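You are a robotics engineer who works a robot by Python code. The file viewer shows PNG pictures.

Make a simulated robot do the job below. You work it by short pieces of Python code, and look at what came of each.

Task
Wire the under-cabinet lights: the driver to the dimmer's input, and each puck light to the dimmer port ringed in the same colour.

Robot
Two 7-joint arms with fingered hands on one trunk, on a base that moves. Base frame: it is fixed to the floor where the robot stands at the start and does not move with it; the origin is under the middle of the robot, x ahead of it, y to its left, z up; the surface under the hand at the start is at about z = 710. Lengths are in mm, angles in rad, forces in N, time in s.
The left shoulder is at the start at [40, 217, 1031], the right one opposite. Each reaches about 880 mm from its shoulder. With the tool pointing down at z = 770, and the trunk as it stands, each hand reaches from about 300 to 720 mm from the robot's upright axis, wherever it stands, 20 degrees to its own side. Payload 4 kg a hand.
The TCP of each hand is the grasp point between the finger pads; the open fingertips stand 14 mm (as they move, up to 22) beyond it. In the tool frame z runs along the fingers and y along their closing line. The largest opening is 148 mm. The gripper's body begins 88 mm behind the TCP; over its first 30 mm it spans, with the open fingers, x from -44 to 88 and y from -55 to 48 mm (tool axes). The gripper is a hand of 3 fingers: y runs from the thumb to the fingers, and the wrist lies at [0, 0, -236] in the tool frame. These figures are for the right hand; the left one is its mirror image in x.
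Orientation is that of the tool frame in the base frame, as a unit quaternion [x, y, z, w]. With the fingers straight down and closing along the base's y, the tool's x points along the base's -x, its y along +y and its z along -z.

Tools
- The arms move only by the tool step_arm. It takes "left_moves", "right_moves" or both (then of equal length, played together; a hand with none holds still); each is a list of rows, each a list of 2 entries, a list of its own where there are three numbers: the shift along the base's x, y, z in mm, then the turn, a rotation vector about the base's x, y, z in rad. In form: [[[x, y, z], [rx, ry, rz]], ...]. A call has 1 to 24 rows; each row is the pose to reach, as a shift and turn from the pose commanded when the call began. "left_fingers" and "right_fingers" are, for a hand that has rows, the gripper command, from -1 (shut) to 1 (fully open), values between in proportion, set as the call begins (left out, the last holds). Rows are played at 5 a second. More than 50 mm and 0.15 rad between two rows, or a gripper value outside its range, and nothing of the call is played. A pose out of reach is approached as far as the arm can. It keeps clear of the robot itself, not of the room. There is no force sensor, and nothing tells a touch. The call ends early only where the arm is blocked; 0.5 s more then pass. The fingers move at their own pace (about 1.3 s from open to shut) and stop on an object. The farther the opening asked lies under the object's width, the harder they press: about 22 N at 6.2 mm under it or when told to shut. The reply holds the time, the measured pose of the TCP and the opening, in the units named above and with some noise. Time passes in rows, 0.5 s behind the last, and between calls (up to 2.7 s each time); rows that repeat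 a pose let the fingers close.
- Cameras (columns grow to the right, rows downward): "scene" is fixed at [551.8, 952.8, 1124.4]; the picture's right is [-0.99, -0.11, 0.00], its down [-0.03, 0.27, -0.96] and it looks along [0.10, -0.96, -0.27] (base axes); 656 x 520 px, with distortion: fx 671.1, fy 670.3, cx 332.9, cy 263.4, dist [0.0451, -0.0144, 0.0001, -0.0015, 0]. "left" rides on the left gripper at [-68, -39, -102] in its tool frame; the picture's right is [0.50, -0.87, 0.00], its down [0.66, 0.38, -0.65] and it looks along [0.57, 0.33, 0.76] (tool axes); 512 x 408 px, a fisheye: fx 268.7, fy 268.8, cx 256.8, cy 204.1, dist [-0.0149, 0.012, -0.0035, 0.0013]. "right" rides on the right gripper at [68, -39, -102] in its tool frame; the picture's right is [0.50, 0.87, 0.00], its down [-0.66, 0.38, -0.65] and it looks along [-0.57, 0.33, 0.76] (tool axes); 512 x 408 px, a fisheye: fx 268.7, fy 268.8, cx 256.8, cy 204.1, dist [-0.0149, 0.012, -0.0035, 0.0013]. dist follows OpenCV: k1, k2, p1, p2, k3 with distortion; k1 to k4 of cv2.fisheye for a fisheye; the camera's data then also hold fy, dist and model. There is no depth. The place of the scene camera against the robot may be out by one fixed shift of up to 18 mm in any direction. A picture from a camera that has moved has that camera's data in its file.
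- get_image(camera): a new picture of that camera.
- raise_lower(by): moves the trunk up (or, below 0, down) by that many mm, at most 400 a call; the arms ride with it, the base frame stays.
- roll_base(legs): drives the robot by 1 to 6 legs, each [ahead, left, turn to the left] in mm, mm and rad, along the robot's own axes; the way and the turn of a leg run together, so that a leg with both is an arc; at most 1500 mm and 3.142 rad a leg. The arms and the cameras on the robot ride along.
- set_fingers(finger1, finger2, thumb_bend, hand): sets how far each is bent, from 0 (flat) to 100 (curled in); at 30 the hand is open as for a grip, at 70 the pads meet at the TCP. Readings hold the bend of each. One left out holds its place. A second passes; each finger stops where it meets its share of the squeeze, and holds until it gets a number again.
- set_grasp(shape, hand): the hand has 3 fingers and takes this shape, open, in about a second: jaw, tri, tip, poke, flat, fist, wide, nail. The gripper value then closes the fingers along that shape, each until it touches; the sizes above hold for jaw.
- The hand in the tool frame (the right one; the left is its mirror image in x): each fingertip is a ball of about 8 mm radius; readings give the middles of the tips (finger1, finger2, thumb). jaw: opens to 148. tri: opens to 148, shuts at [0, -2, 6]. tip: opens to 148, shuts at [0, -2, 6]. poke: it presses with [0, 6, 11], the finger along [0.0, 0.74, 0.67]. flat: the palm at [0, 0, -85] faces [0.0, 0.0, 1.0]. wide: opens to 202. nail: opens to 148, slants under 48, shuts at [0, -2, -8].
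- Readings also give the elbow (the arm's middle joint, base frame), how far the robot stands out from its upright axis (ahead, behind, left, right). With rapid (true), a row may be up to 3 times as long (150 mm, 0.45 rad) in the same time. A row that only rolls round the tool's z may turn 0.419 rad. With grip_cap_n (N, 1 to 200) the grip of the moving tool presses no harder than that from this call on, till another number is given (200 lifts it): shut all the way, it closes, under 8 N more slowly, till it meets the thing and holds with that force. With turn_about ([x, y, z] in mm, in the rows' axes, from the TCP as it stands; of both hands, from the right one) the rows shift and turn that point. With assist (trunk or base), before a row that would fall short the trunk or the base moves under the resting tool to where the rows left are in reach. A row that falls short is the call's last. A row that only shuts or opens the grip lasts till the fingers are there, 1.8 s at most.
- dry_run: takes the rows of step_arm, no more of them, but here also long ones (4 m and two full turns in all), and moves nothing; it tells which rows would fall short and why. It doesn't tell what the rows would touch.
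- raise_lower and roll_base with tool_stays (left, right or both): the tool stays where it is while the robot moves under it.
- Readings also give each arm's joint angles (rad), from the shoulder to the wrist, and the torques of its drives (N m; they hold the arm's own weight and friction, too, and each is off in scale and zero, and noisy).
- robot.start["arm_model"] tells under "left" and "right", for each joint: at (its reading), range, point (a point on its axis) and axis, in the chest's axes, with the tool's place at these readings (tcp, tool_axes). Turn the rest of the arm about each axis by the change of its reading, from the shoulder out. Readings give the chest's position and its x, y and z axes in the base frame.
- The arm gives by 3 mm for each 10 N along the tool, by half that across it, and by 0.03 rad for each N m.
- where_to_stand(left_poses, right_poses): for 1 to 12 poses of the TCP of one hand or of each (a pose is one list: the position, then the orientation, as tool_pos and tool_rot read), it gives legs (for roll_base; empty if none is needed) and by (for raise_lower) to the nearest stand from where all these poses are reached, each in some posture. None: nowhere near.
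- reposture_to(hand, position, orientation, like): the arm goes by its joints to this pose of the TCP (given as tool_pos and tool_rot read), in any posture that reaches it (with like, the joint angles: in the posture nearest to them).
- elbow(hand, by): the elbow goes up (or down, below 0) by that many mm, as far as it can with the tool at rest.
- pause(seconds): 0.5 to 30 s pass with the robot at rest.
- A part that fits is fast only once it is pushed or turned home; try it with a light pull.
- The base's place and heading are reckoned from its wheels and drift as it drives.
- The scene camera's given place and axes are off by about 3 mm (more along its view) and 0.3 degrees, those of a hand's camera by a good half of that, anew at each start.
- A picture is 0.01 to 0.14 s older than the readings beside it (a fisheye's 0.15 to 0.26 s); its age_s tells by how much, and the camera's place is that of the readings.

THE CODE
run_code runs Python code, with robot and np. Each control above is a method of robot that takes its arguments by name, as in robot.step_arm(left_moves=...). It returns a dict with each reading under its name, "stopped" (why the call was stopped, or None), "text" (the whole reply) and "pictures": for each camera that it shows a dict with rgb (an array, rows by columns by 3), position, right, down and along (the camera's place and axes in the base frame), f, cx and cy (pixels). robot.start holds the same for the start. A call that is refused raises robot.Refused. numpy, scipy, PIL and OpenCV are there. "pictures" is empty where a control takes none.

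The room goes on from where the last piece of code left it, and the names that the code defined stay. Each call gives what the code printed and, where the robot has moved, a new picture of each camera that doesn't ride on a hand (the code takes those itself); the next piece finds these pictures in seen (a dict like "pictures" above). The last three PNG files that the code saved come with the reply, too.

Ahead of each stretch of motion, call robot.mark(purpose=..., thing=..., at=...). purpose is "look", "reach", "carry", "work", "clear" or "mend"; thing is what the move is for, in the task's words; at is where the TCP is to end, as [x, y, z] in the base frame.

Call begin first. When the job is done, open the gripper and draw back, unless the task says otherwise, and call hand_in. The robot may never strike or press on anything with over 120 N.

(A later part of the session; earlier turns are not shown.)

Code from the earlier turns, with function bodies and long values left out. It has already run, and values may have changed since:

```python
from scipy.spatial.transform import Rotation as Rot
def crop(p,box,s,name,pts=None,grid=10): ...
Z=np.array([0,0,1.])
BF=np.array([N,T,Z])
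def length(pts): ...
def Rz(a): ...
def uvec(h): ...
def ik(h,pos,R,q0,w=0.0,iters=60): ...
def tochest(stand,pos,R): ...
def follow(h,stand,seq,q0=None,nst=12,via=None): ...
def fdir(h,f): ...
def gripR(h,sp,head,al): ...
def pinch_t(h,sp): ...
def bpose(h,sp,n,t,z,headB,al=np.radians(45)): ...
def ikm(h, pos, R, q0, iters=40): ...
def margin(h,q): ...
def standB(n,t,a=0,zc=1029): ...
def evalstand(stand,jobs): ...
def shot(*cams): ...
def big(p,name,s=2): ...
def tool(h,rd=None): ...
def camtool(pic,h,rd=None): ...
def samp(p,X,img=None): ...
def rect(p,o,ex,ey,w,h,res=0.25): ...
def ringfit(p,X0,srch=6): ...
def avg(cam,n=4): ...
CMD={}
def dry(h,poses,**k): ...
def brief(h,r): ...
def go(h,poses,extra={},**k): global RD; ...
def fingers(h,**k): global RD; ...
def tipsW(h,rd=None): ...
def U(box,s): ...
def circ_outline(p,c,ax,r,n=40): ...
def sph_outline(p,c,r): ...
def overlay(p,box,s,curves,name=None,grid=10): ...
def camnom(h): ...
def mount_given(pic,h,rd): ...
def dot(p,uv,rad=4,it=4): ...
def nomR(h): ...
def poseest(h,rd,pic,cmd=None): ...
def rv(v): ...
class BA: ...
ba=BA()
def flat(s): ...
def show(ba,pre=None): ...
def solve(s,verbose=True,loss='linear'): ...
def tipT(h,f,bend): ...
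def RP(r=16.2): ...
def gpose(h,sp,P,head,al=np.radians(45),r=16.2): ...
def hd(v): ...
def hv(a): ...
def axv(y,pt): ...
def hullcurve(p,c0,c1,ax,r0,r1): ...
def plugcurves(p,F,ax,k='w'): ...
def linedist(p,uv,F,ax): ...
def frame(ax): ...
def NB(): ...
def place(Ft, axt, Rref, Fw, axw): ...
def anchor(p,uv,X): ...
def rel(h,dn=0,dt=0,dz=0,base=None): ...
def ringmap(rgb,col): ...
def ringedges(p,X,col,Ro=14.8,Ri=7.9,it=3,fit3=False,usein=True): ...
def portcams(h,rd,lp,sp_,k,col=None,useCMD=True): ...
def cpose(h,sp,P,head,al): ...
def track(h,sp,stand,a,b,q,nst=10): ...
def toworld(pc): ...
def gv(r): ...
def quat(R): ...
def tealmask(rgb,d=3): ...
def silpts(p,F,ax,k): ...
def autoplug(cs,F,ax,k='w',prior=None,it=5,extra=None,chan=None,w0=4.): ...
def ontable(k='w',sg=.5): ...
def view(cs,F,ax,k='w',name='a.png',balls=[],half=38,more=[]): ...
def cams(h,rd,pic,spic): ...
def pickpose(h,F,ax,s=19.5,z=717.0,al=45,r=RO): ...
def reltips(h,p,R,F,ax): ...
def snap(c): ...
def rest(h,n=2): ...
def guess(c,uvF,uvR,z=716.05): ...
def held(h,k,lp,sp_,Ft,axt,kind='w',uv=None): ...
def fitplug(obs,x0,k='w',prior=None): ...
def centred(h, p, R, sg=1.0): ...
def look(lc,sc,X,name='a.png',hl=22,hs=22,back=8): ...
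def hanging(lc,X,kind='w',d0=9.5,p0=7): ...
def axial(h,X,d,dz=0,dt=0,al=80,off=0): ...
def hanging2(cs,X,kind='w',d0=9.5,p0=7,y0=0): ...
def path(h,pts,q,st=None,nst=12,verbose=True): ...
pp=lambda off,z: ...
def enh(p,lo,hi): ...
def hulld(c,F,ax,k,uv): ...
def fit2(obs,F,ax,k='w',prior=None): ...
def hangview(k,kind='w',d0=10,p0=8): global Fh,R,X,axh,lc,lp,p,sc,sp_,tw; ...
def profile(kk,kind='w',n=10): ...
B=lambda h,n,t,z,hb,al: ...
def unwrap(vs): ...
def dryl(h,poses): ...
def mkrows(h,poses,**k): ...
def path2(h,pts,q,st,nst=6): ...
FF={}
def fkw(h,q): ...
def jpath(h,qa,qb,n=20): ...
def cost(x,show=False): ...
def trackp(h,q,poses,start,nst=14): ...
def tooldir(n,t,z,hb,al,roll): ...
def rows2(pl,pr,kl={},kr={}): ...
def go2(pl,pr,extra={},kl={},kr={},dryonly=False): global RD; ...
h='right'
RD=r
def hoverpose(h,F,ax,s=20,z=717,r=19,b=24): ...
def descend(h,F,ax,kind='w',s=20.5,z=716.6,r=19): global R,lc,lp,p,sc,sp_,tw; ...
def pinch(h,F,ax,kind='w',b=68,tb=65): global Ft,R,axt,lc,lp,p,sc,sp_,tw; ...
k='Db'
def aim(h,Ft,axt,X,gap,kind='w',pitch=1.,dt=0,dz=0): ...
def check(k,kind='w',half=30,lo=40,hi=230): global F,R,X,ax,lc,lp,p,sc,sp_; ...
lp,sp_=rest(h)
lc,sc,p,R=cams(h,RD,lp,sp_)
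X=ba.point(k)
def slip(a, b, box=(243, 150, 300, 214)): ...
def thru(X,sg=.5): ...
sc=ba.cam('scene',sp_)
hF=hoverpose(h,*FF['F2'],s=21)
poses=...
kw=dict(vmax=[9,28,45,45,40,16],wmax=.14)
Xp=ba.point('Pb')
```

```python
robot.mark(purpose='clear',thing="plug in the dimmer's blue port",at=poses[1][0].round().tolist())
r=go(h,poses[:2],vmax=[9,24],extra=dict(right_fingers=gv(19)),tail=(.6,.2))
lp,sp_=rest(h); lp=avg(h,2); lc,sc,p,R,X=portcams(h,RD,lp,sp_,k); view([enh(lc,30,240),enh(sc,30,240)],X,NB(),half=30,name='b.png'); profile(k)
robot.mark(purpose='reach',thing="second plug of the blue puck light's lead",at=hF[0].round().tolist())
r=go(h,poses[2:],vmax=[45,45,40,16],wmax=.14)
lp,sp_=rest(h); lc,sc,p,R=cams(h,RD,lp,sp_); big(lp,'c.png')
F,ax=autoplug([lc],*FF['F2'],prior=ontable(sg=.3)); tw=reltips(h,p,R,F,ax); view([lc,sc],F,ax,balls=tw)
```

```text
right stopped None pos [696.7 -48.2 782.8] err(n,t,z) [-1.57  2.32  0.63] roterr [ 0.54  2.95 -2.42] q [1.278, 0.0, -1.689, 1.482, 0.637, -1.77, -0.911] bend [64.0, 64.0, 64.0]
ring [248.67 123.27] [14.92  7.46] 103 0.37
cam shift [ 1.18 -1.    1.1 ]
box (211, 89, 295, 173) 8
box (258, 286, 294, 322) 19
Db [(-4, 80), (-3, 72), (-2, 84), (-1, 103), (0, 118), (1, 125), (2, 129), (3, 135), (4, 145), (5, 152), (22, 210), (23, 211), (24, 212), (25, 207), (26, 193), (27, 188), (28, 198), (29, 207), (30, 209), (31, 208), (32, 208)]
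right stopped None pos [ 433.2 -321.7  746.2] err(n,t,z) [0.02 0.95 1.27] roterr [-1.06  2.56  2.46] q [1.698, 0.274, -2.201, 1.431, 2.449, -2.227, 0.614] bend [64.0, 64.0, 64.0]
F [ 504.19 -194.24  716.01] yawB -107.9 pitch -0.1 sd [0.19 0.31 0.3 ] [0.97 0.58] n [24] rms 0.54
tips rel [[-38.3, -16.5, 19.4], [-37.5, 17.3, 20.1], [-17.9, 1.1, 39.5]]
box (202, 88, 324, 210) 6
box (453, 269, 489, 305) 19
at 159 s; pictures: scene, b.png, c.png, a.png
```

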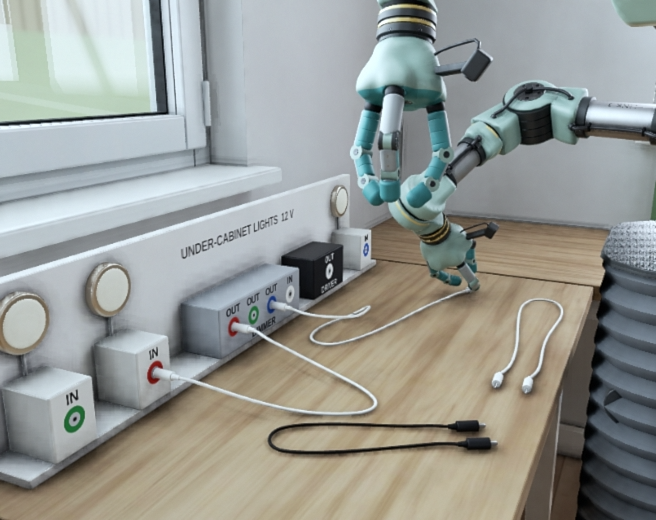

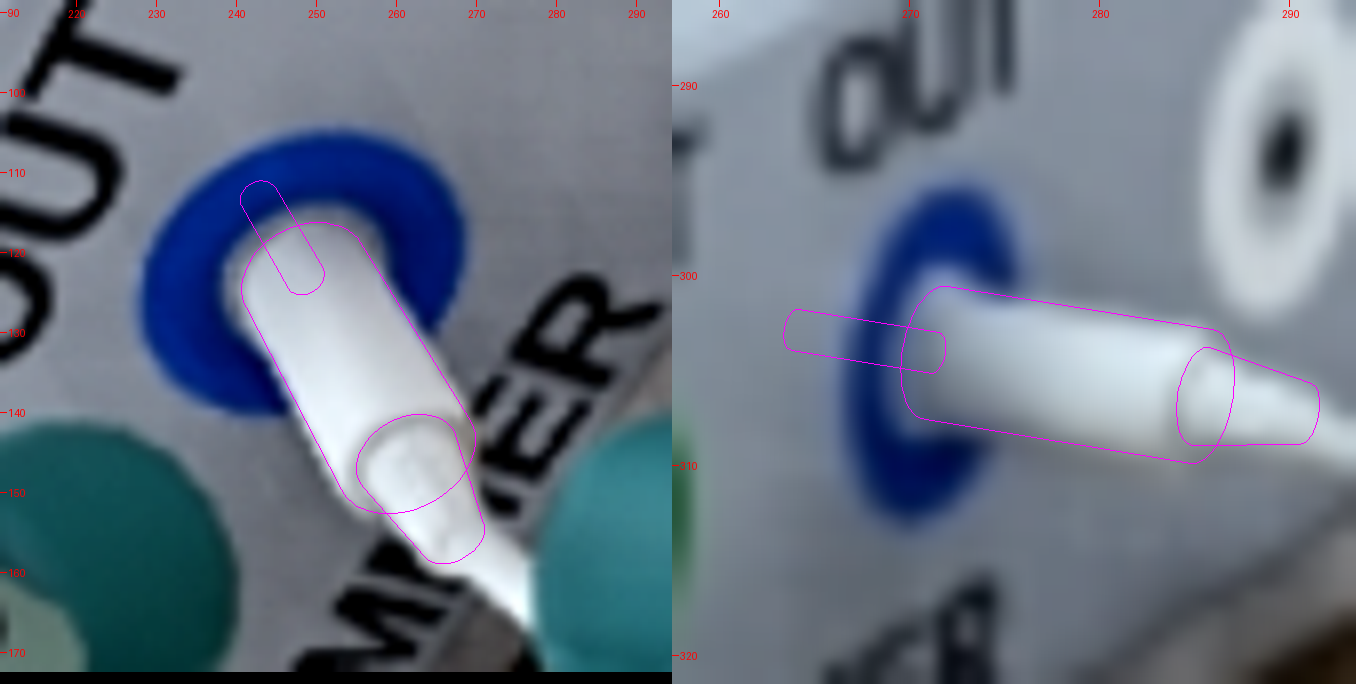

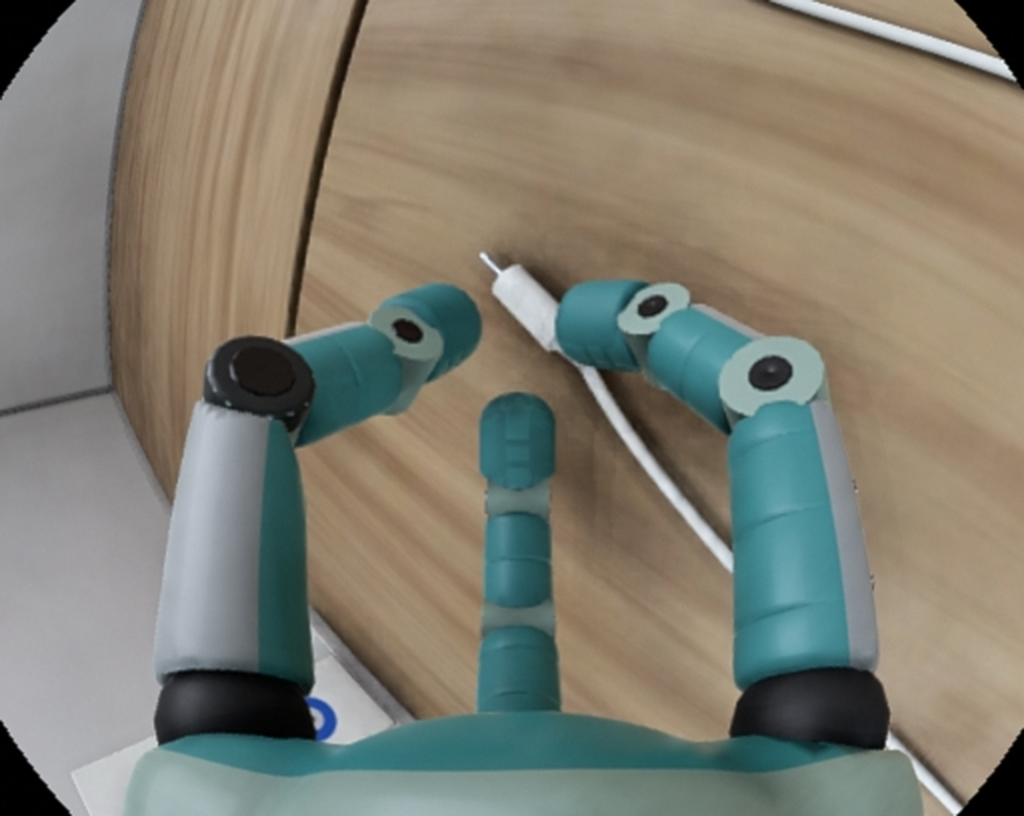

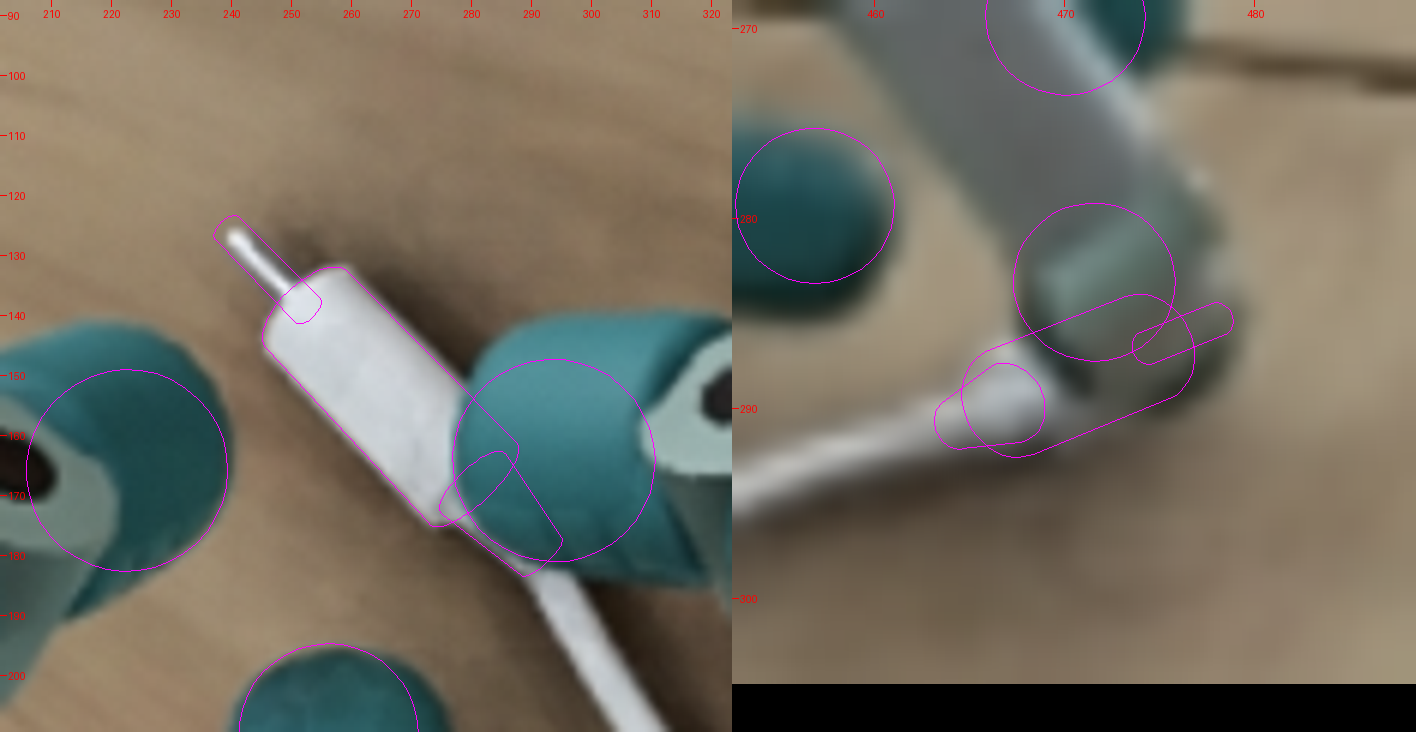

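```python
def descend(h,F,ax,kind='w',s=22.7,z=716.0,r=19,al=47):
    global lp,sp_,lc,sc,p,R,tw
    pk=pickpose(h,F,ax,s=s,z=z,r=r,al=al)
    go(h,[(pk[0]+Z*6-ax*2,pk[1]),pk],vmax=[12,6])
    lp,sp_=rest(h); lc,sc,p,R=cams(h,RD,lp,sp_)
    F_,a_=autoplug([lc],F,ax,k=kind,prior=ontable(kind,sg=.3)); tw=reltips(h,p,R,F_,a_); view([lc,sc],F_,a_,k=kind,balls=tw,name='c.png'); return F_,a_
F,ax=descend(h,F,ax)
m=frame(ax).T@((tw[0]+tw[1])/2-F)
if abs(m[1])<2.5 and -24<m[0]<-19.5 and m[2]<2.8:
    fingers(h,finger1=68,finger2=68,thumb_bend=66)
    lpa,spa=rest(h); crop(enh(lpa,30,220),(210,120,310,220),7,'b.png')
```

```text
right stopped None pos [ 423.8 -334.1  727.8] err(n,t,z) [-0.01 -0.39  0.76] roterr [-0.25 -1.77  1.33] q [1.662, 0.283, -2.22, 1.429, 2.405, -2.218, 0.616] bend [65.0, 65.0, 64.0]
F [ 503.81 -194.98  716.17] yawB -108.0 pitch -0.0 sd [0.26 0.3  0.32] [1.18 0.57] n [19] rms 0.47
tips rel [[-22.8, -17.0, 2.4], [-23.2, 15.7, 2.8], [-4.2, 0.9, 21.9]]
box (189, 99, 329, 239) 5
box (453, 269, 489, 305) 19
[66.0, 67.0, 66.0] [[11.6, 7.7, 7.1], [-10.9, 6.4, 7.1], [-0.4, -14.4, 5.6]] None
at 161 s; pictures: scene, c.png, b.png
```

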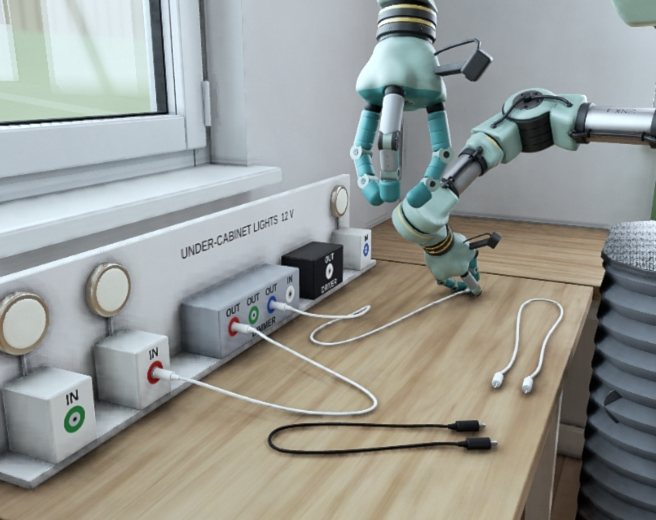

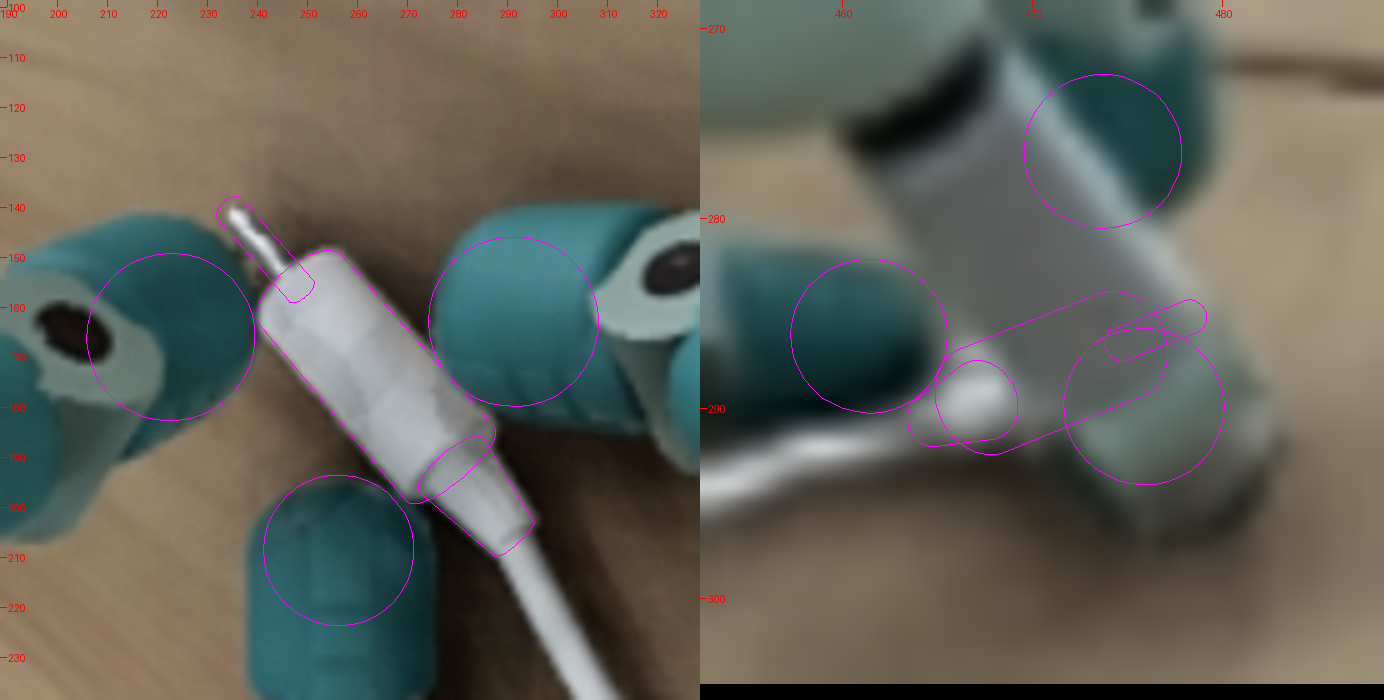

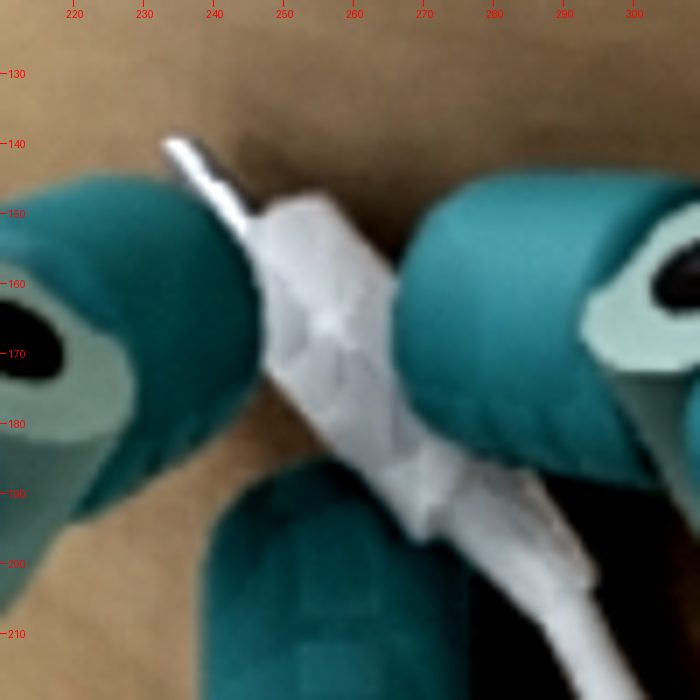

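```python
k='Pb'; X=ba.point(k); Ft=np.array([0,-4,25.3]); axt=np.array([0,-.68,.733]); p0,R0=CMD[h]
pre=place(Ft,axt,B(h,700,-212,762,0,47)[1],X-NB()*(14+9),NB())
poses=[(p0+Z*10,R0),B(h,520,-178,758,-98,47),B(h,590,-205,785,-45,47),(pre[0]-NB()*45+Z*4,Rot.from_rotvec([0,0,-.1]).as_matrix()@pre[1]),pre]
kw=dict(vmax=[9,22,34,34,20],wmax=.12)
r=dry(h,poses,**kw)
if 'every row' in r['text'] and len(mkrows(h,poses,**kw))<=24:
    robot.mark(purpose='carry',thing="plug to the blue puck light's port",at=pre[0].round().tolist())
    r=go(h,poses,**kw); check(k,half=38); crop(enh(lp,40,230),(210,115,310,220),9,'c.png',grid=5)
```

```text
21 every row is in reach
right fingertips at the last pose, as now bent (base frame): [[589.0, -442.0, 767.0], [596.0, -420.0, 767.0], [606.0, -435.0, 783.0]]
right stopped None pos [ 591.  -431.2  777. ] err(n,t,z) [-0.96 -1.13  0.8 ] roterr [ 6.6  -2.52  0.75] q [1.421, 0.89, -1.644, 1.663, 0.997, -1.03, -1.747] bend [69.0, 68.0, 66.0]
ring [227.83 131.22] [14.39  7.56] 115 0.08
cam shift [-0.13 -0.43 -0.37]
tip-port [-9.69 -0.9   0.15]
box (193, 100, 331, 238) 5
box (363, 233, 397, 267) 21
b boxes [205 110] 12 [352 232] 20
at 166 s; pictures: scene, a.png, b.png, c.png
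```

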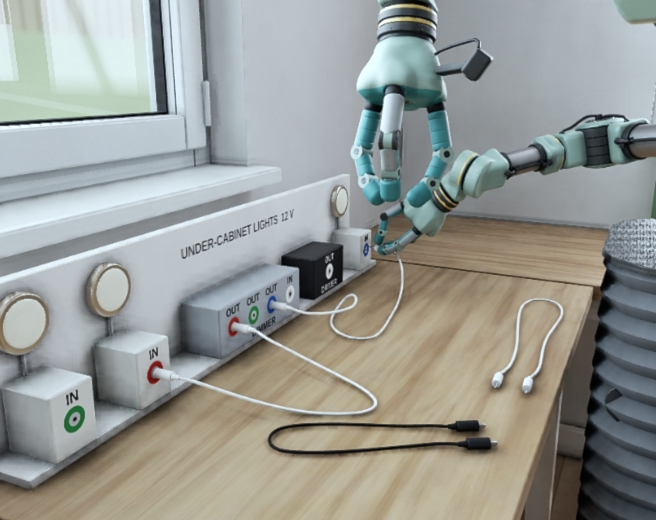

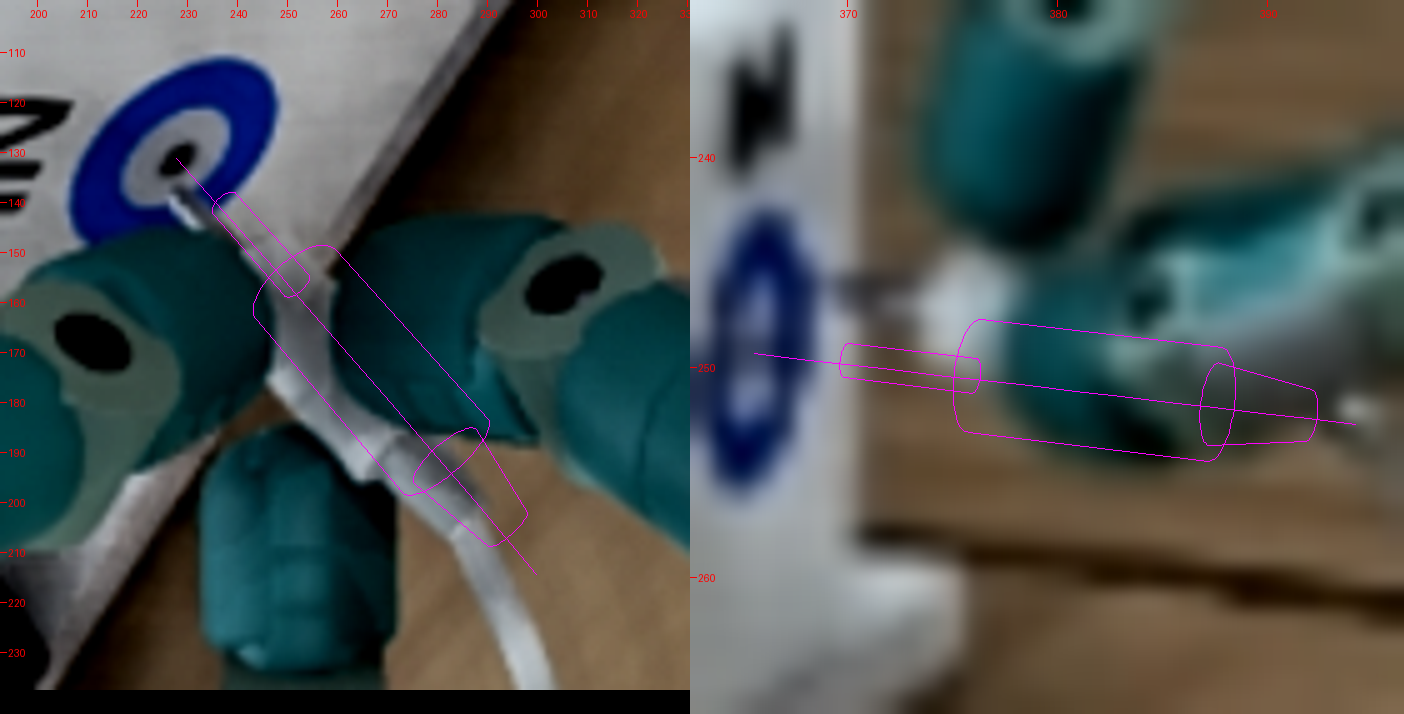

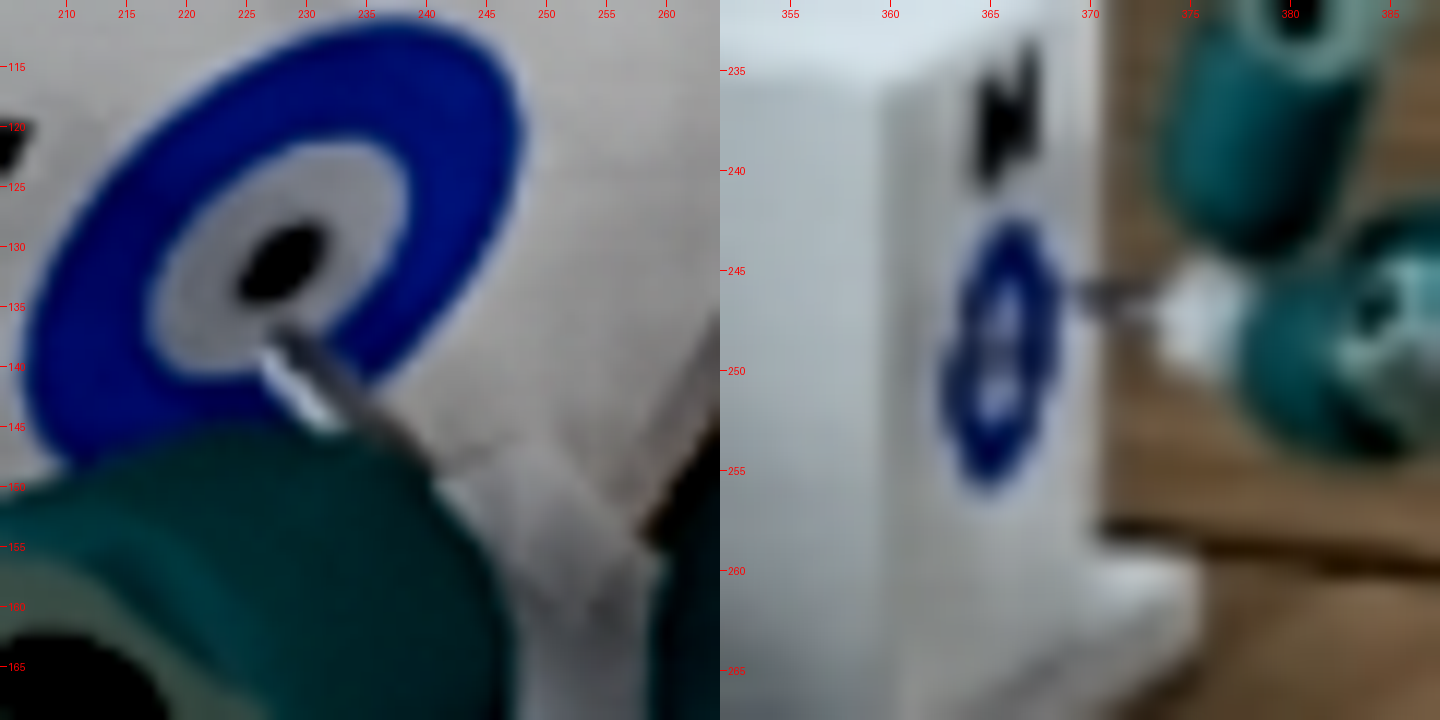

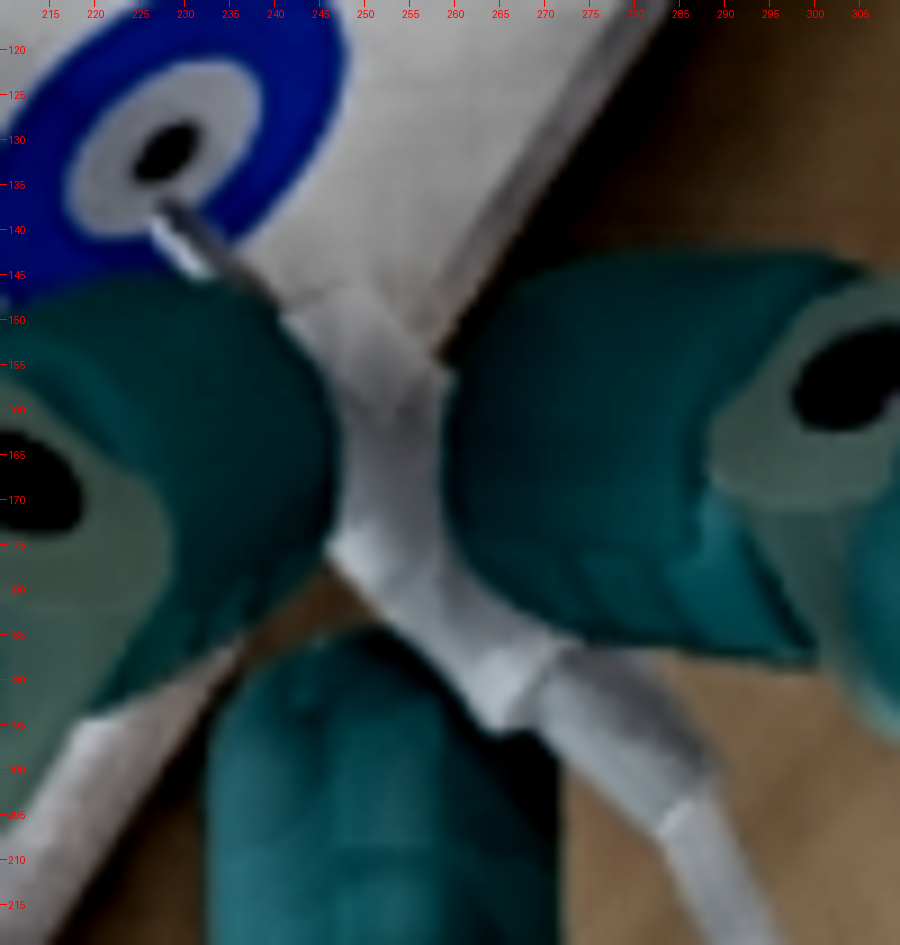

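```python
u=U((210,115),9); v=U((352,232),20); print(RD[h+'_fingertips'])
obs=[(lc,'sil',u(*q),.4) for q in [(345,572),(385,612),(495,737),(385,312),(425,352),(340,289),(295,308)]]+[(lc,'e',u(688,815),.7),(lc,'axis',u(172,220),.5),(lc,'axis',u(212,258),.5),(lc,'tip',u(155,205),1)]
obs+=[(sc,'axis',v(370,298),.3),(sc,'axis',v(420,304),.3),(sc,'sil',v(438,310),.3),(sc,'sil',v(480,256),.3),(sc,'sil',v(470,356),.3),(sc,'tip',v(338,293),.7)]
F,ax=fit2(obs,F+Z*6,ax,prior=lambda x:centred(h,p,R,1.5)(x)[:1]); print('tip-port',BF@(F+ax*14-X)); tw=reltips(h,p,R,F,ax); Ft,axt=R.T@(F-p),R.T@ax; print(Ft,axt)
view([enh(lc,30,220),enh(sc,30,220)],F,ax,half=38,more=[[X-NB()*s_ for s_ in range(0,70,5)]])
```

```text
[[10.8, 3.6, 5.7], [-10.8, 3.5, 6.1], [-0.4, -14.4, 5.6]]
F [ 723.78 -211.37  768.5 ] yawB -1.9 pitch 4.4 sd [0.29 0.14 0.28] [0.98 1.4 ] res [ 0.8 -0.1  0.2 -0.9  0.6  0.1  0.6 -0.1  1.6 -0.1  1.  -0.3 -1.1 -0.1
  0.7 -0.8 -0.7  3.3  1.5 -2.2 -0.3]
tip-port [-7.9  -1.8   7.65]
tips rel [[-20.8, -11.2, 2.9], [-21.3, 10.4, 2.8], [-8.1, 0.4, 15.2]]
[ 0.38 -9.98 22.27] [ 0.04 -0.73  0.68]
box (182, 96, 324, 238) 5
box (362, 231, 396, 265) 21
at 166 s; pictures: a.png
```

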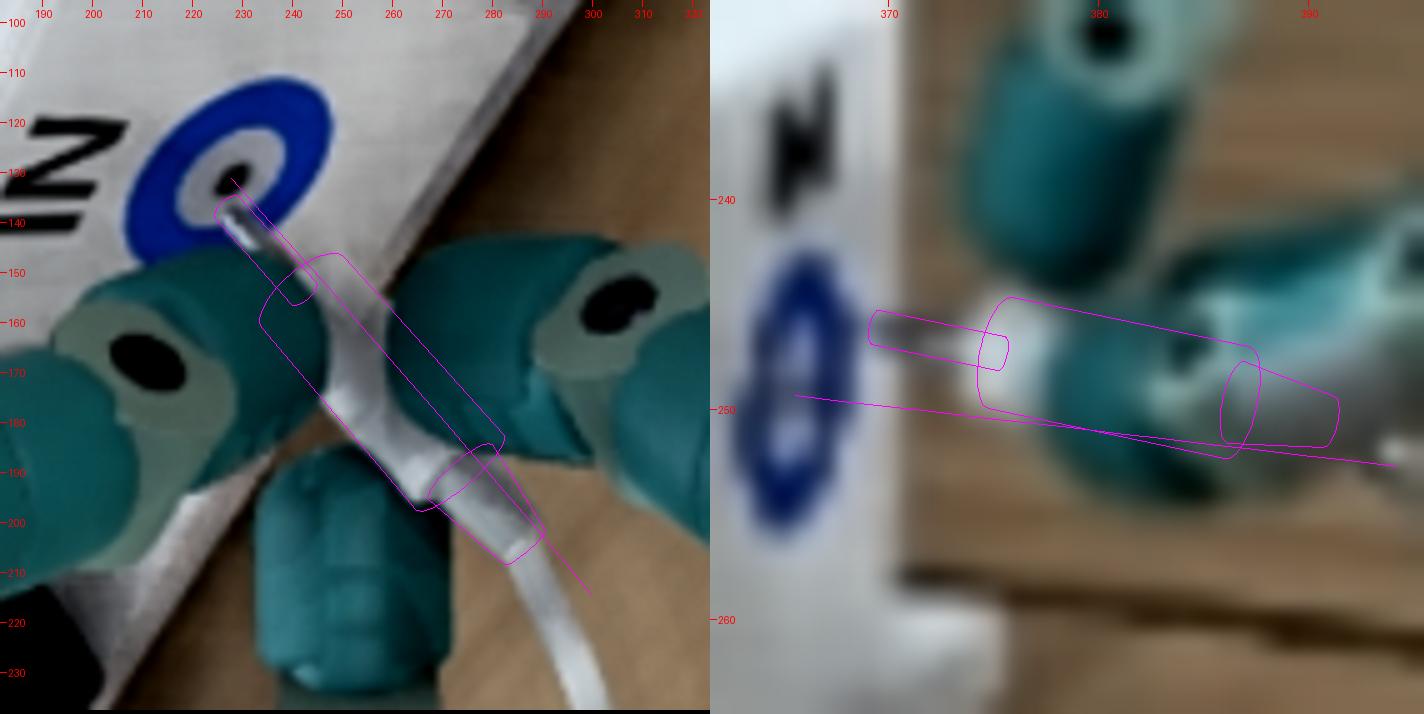

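```python
pq=aim(h,Ft,axt,X,3.2,pitch=1); off=CMD[h][0]-p
r=go(h,[(pq[0]+off*.5,pq[1])],vmax=7); check(k); lpA=lp; print(RD[h+'_fingertips'])
```

```text
right stopped None pos [ 596.5 -432.9  771.2] err(n,t,z) [-0.02 -0.92  0.4 ] roterr [ 1.58 -3.03  0.94] q [1.447, 0.867, -1.667, 1.595, 1.11, -0.995, -1.878] bend [69.0, 68.0, 66.0]
ring [225.06 135.11] [14.78  7.77] 100 0.1
cam shift [ 1.06 -0.56  0.4 ]
tip-port [-2.28 -0.53  0.6 ]
box (197, 111, 309, 223) 6
box (363, 236, 391, 264) 25
b boxes [203 115] 12 [352 232] 20
[[10.8, 3.6, 5.7], [-10.8, 3.5, 6.1], [-0.4, -14.4, 5.6]]
at 167 s; pictures: scene, a.png, b.png
```

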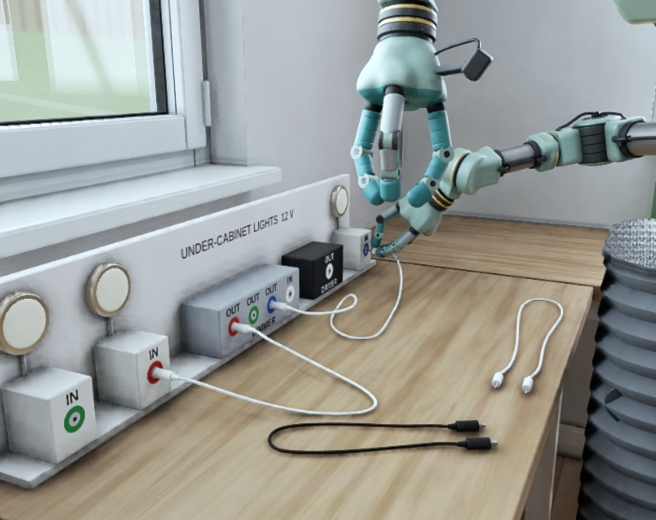

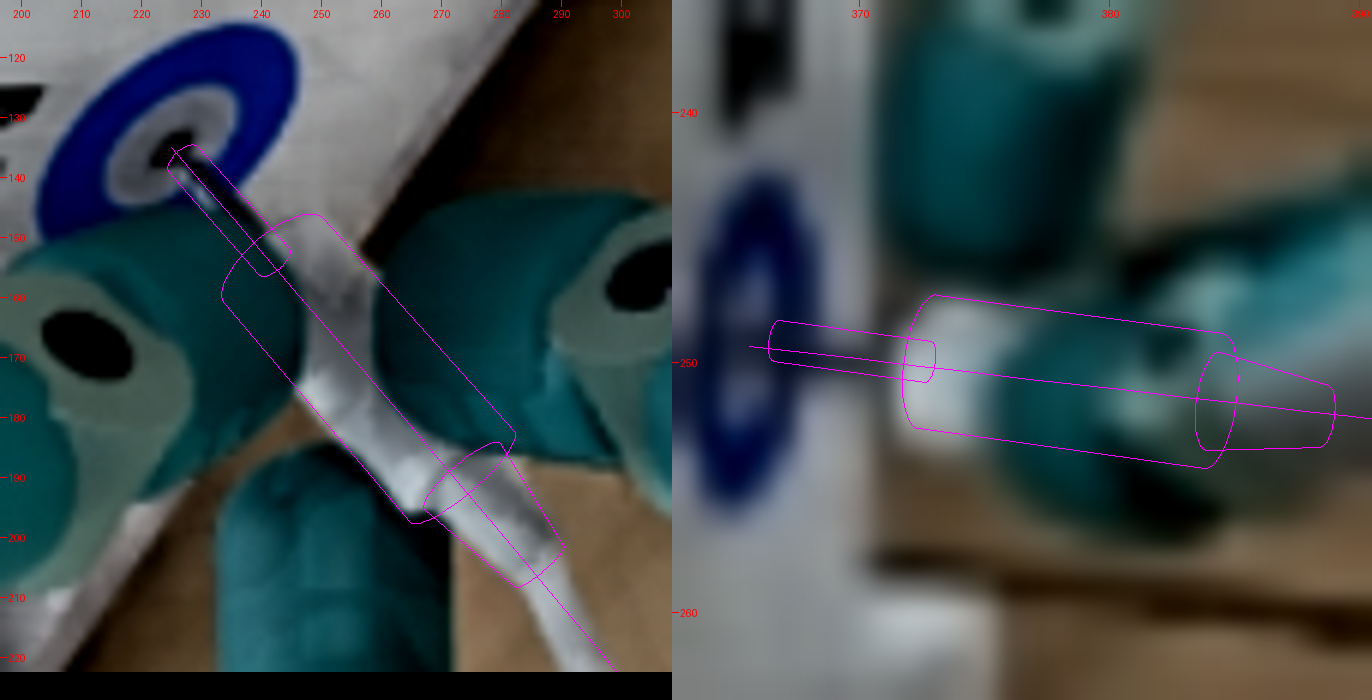

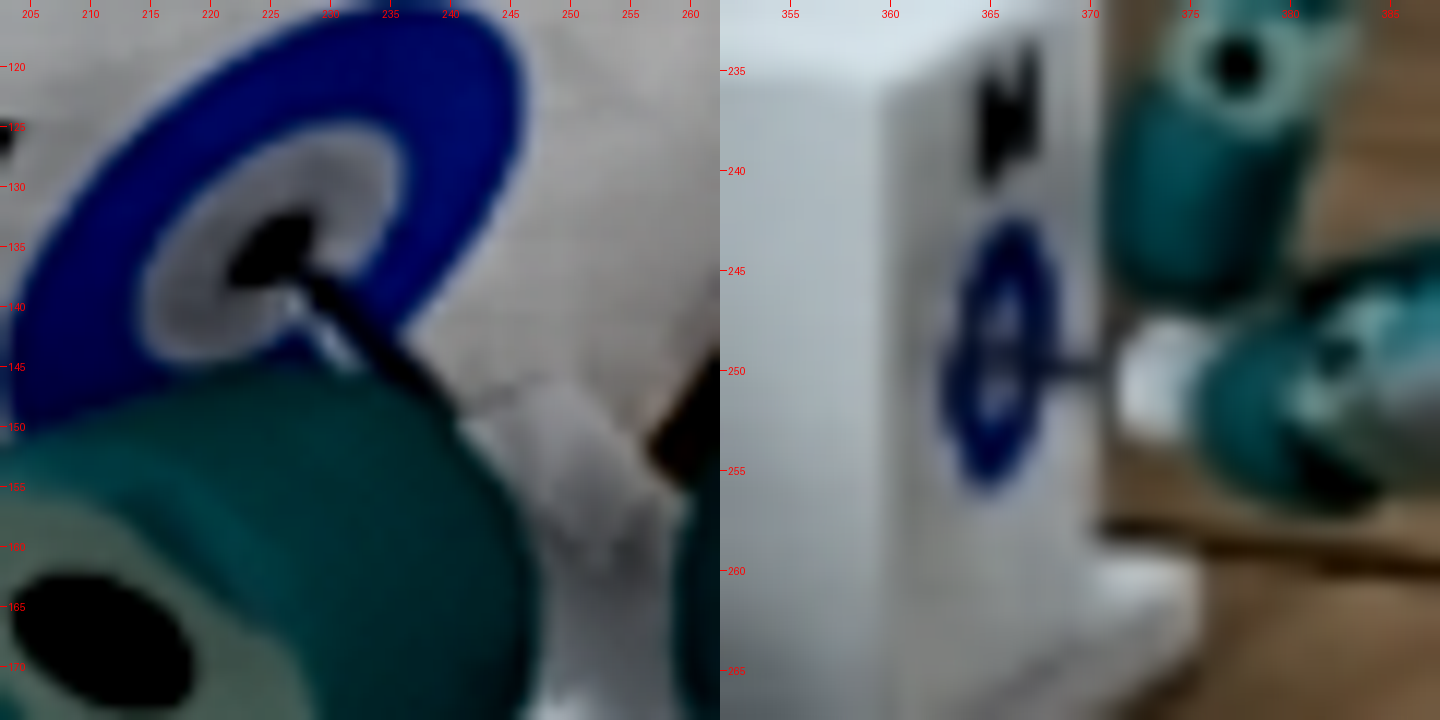

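```python
poses=[rel(h,5,.1,0),rel(h,8.3,.1,1.2)]
robot.mark(purpose='work',thing="plug into the blue puck light's port",at=poses[-1][0].round().tolist())
r=go(h,poses,vmax=[2.5,1.7]); check(k); print(slip(lpA,lp,[(264,186,292,212),(260,145,290,182)]),RD[h+'_fingertips'],RD[h+'_joint torques'])
crop(enh(lp,30,210),(215,125,305,220),10,'c.png',grid=5)
```

```text
right stopped None pos [ 602.9 -435.1  772.3] err(n,t,z) [-1.56 -1.    0.3 ] roterr [ 0.05 -1.98  0.35] q [1.45, 0.85, -1.665, 1.56, 1.127, -0.986, -1.904] bend [68.0, 68.0, 66.0]
ring [232.8  143.16] [14.54  7.63] 77 0.1
cam shift [ 0.05 -0.59 -0.34]
tip-port [ 4.56 -0.57  1.26]
box (197, 111, 309, 223) 6
box (360, 235, 388, 263) 25
b boxes [211 123] 12 [352 232] 20
[array([1.7 , 0.89]), array([3.87, 3.98])] [[10.7, 4.1, 5.9], [-10.7, 4.9, 5.2], [-0.4, -14.4, 5.6]] [16.91, -0.54, 7.34, 0.09, -0.73, 0.32, -0.17]
at 168 s; pictures: scene, a.png, b.png, c.png
```

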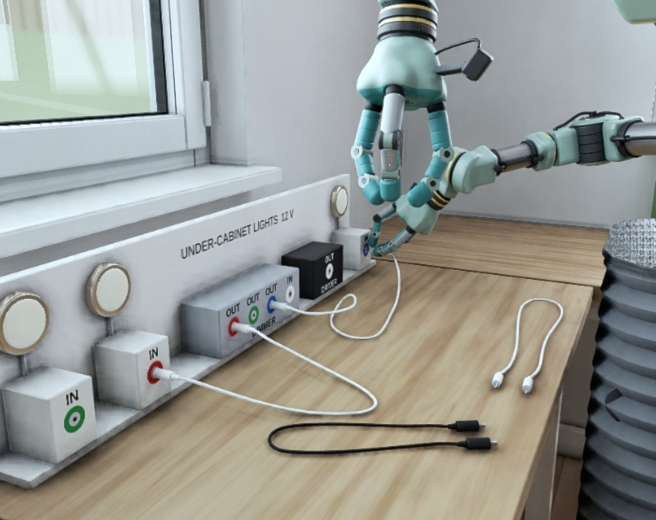

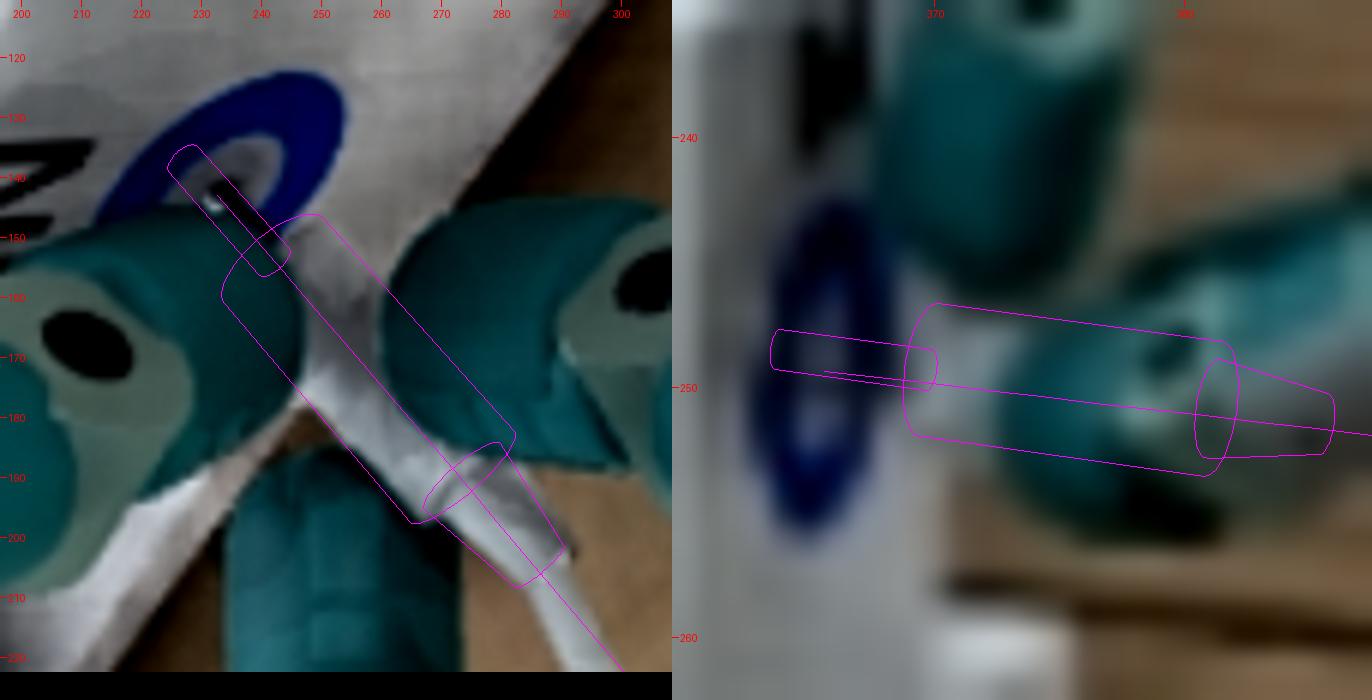

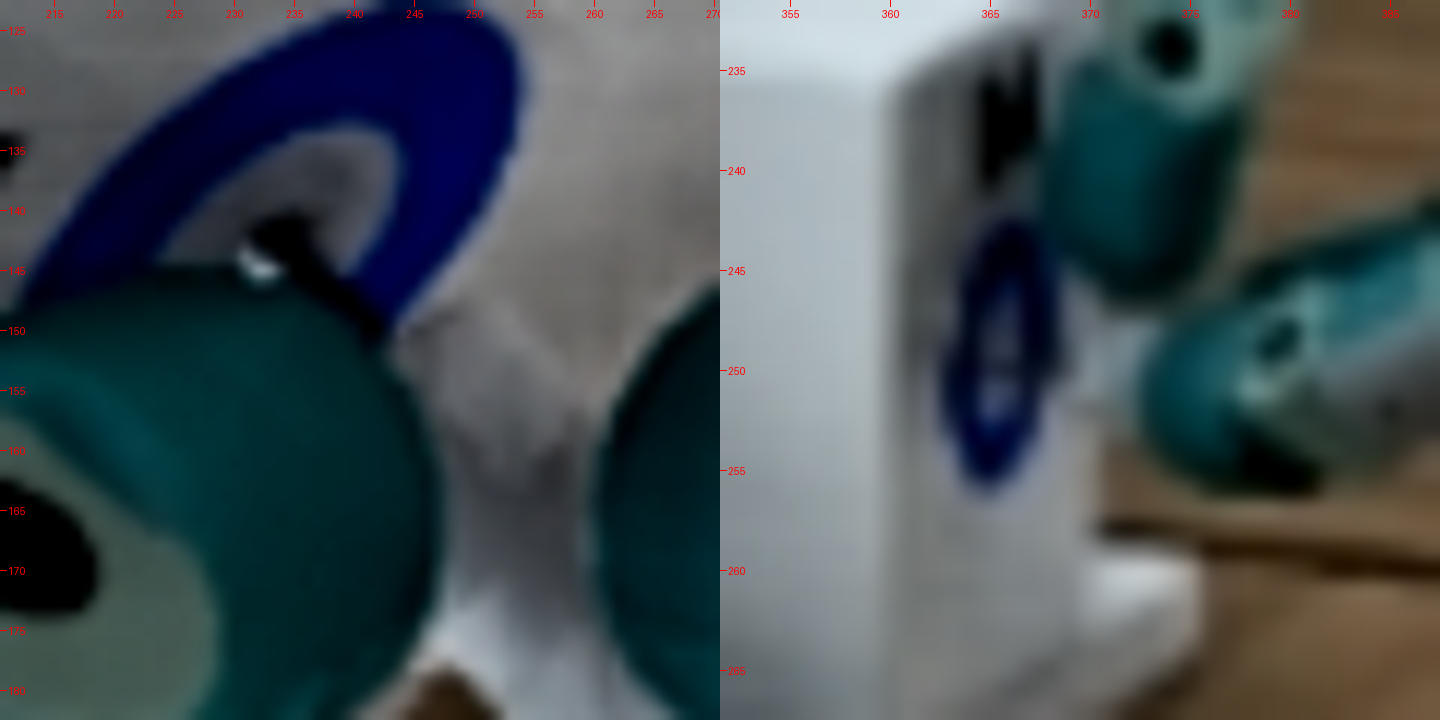

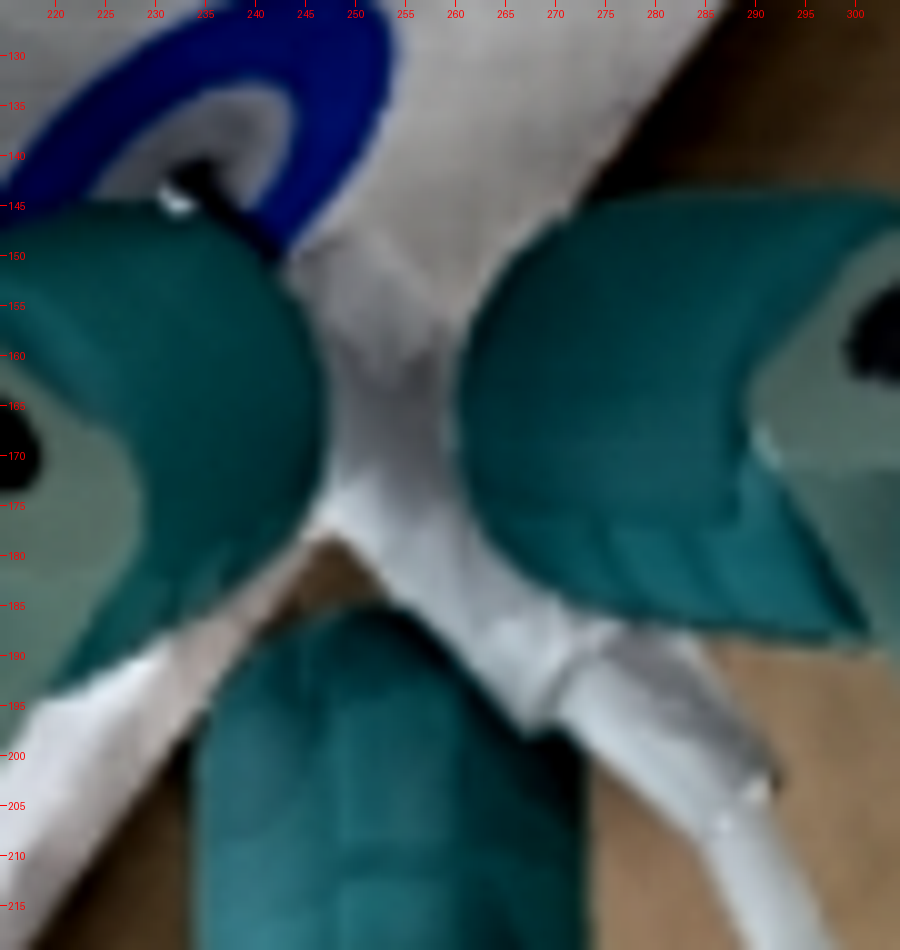

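```python
r=go(h,[rel(h,3,0,1.0)],vmax=1.6); check(k); print(slip(lpA,lp,[(264,186,292,212)]),RD[h+'_fingertips'],RD[h+'_joint torques'])
crop(enh(lp,30,210),(215,125,305,220),10,'c.png',grid=5)
```

```text
right stopped None pos [ 606.4 -435.9  773.8] err(n,t,z) [-0.99 -0.61  0.8 ] roterr [-1.49 -2.27 -3.29] q [1.454, 0.845, -1.665, 1.546, 1.133, -0.981, -1.913] bend [69.0, 69.0, 66.0]
ring [238.22 148.29] [14.74  7.79] 66 0.11
cam shift [ 1.26 -1.03  0.12]
tip-port [ 8.45 -0.97  2.66]
box (197, 111, 309, 223) 6
box (358, 235, 386, 263) 25
b boxes [217 128] 12 [352 232] 20
[array([ 2.88, -0.59])] [[10.7, 3.1, 4.9], [-10.1, 4.0, 4.9], [-0.4, -14.4, 5.6]] [15.83, -0.04, 6.77, 1.51, -0.47, 0.32, -0.15]
at 170 s; pictures: scene, a.png, b.png, c.png
```

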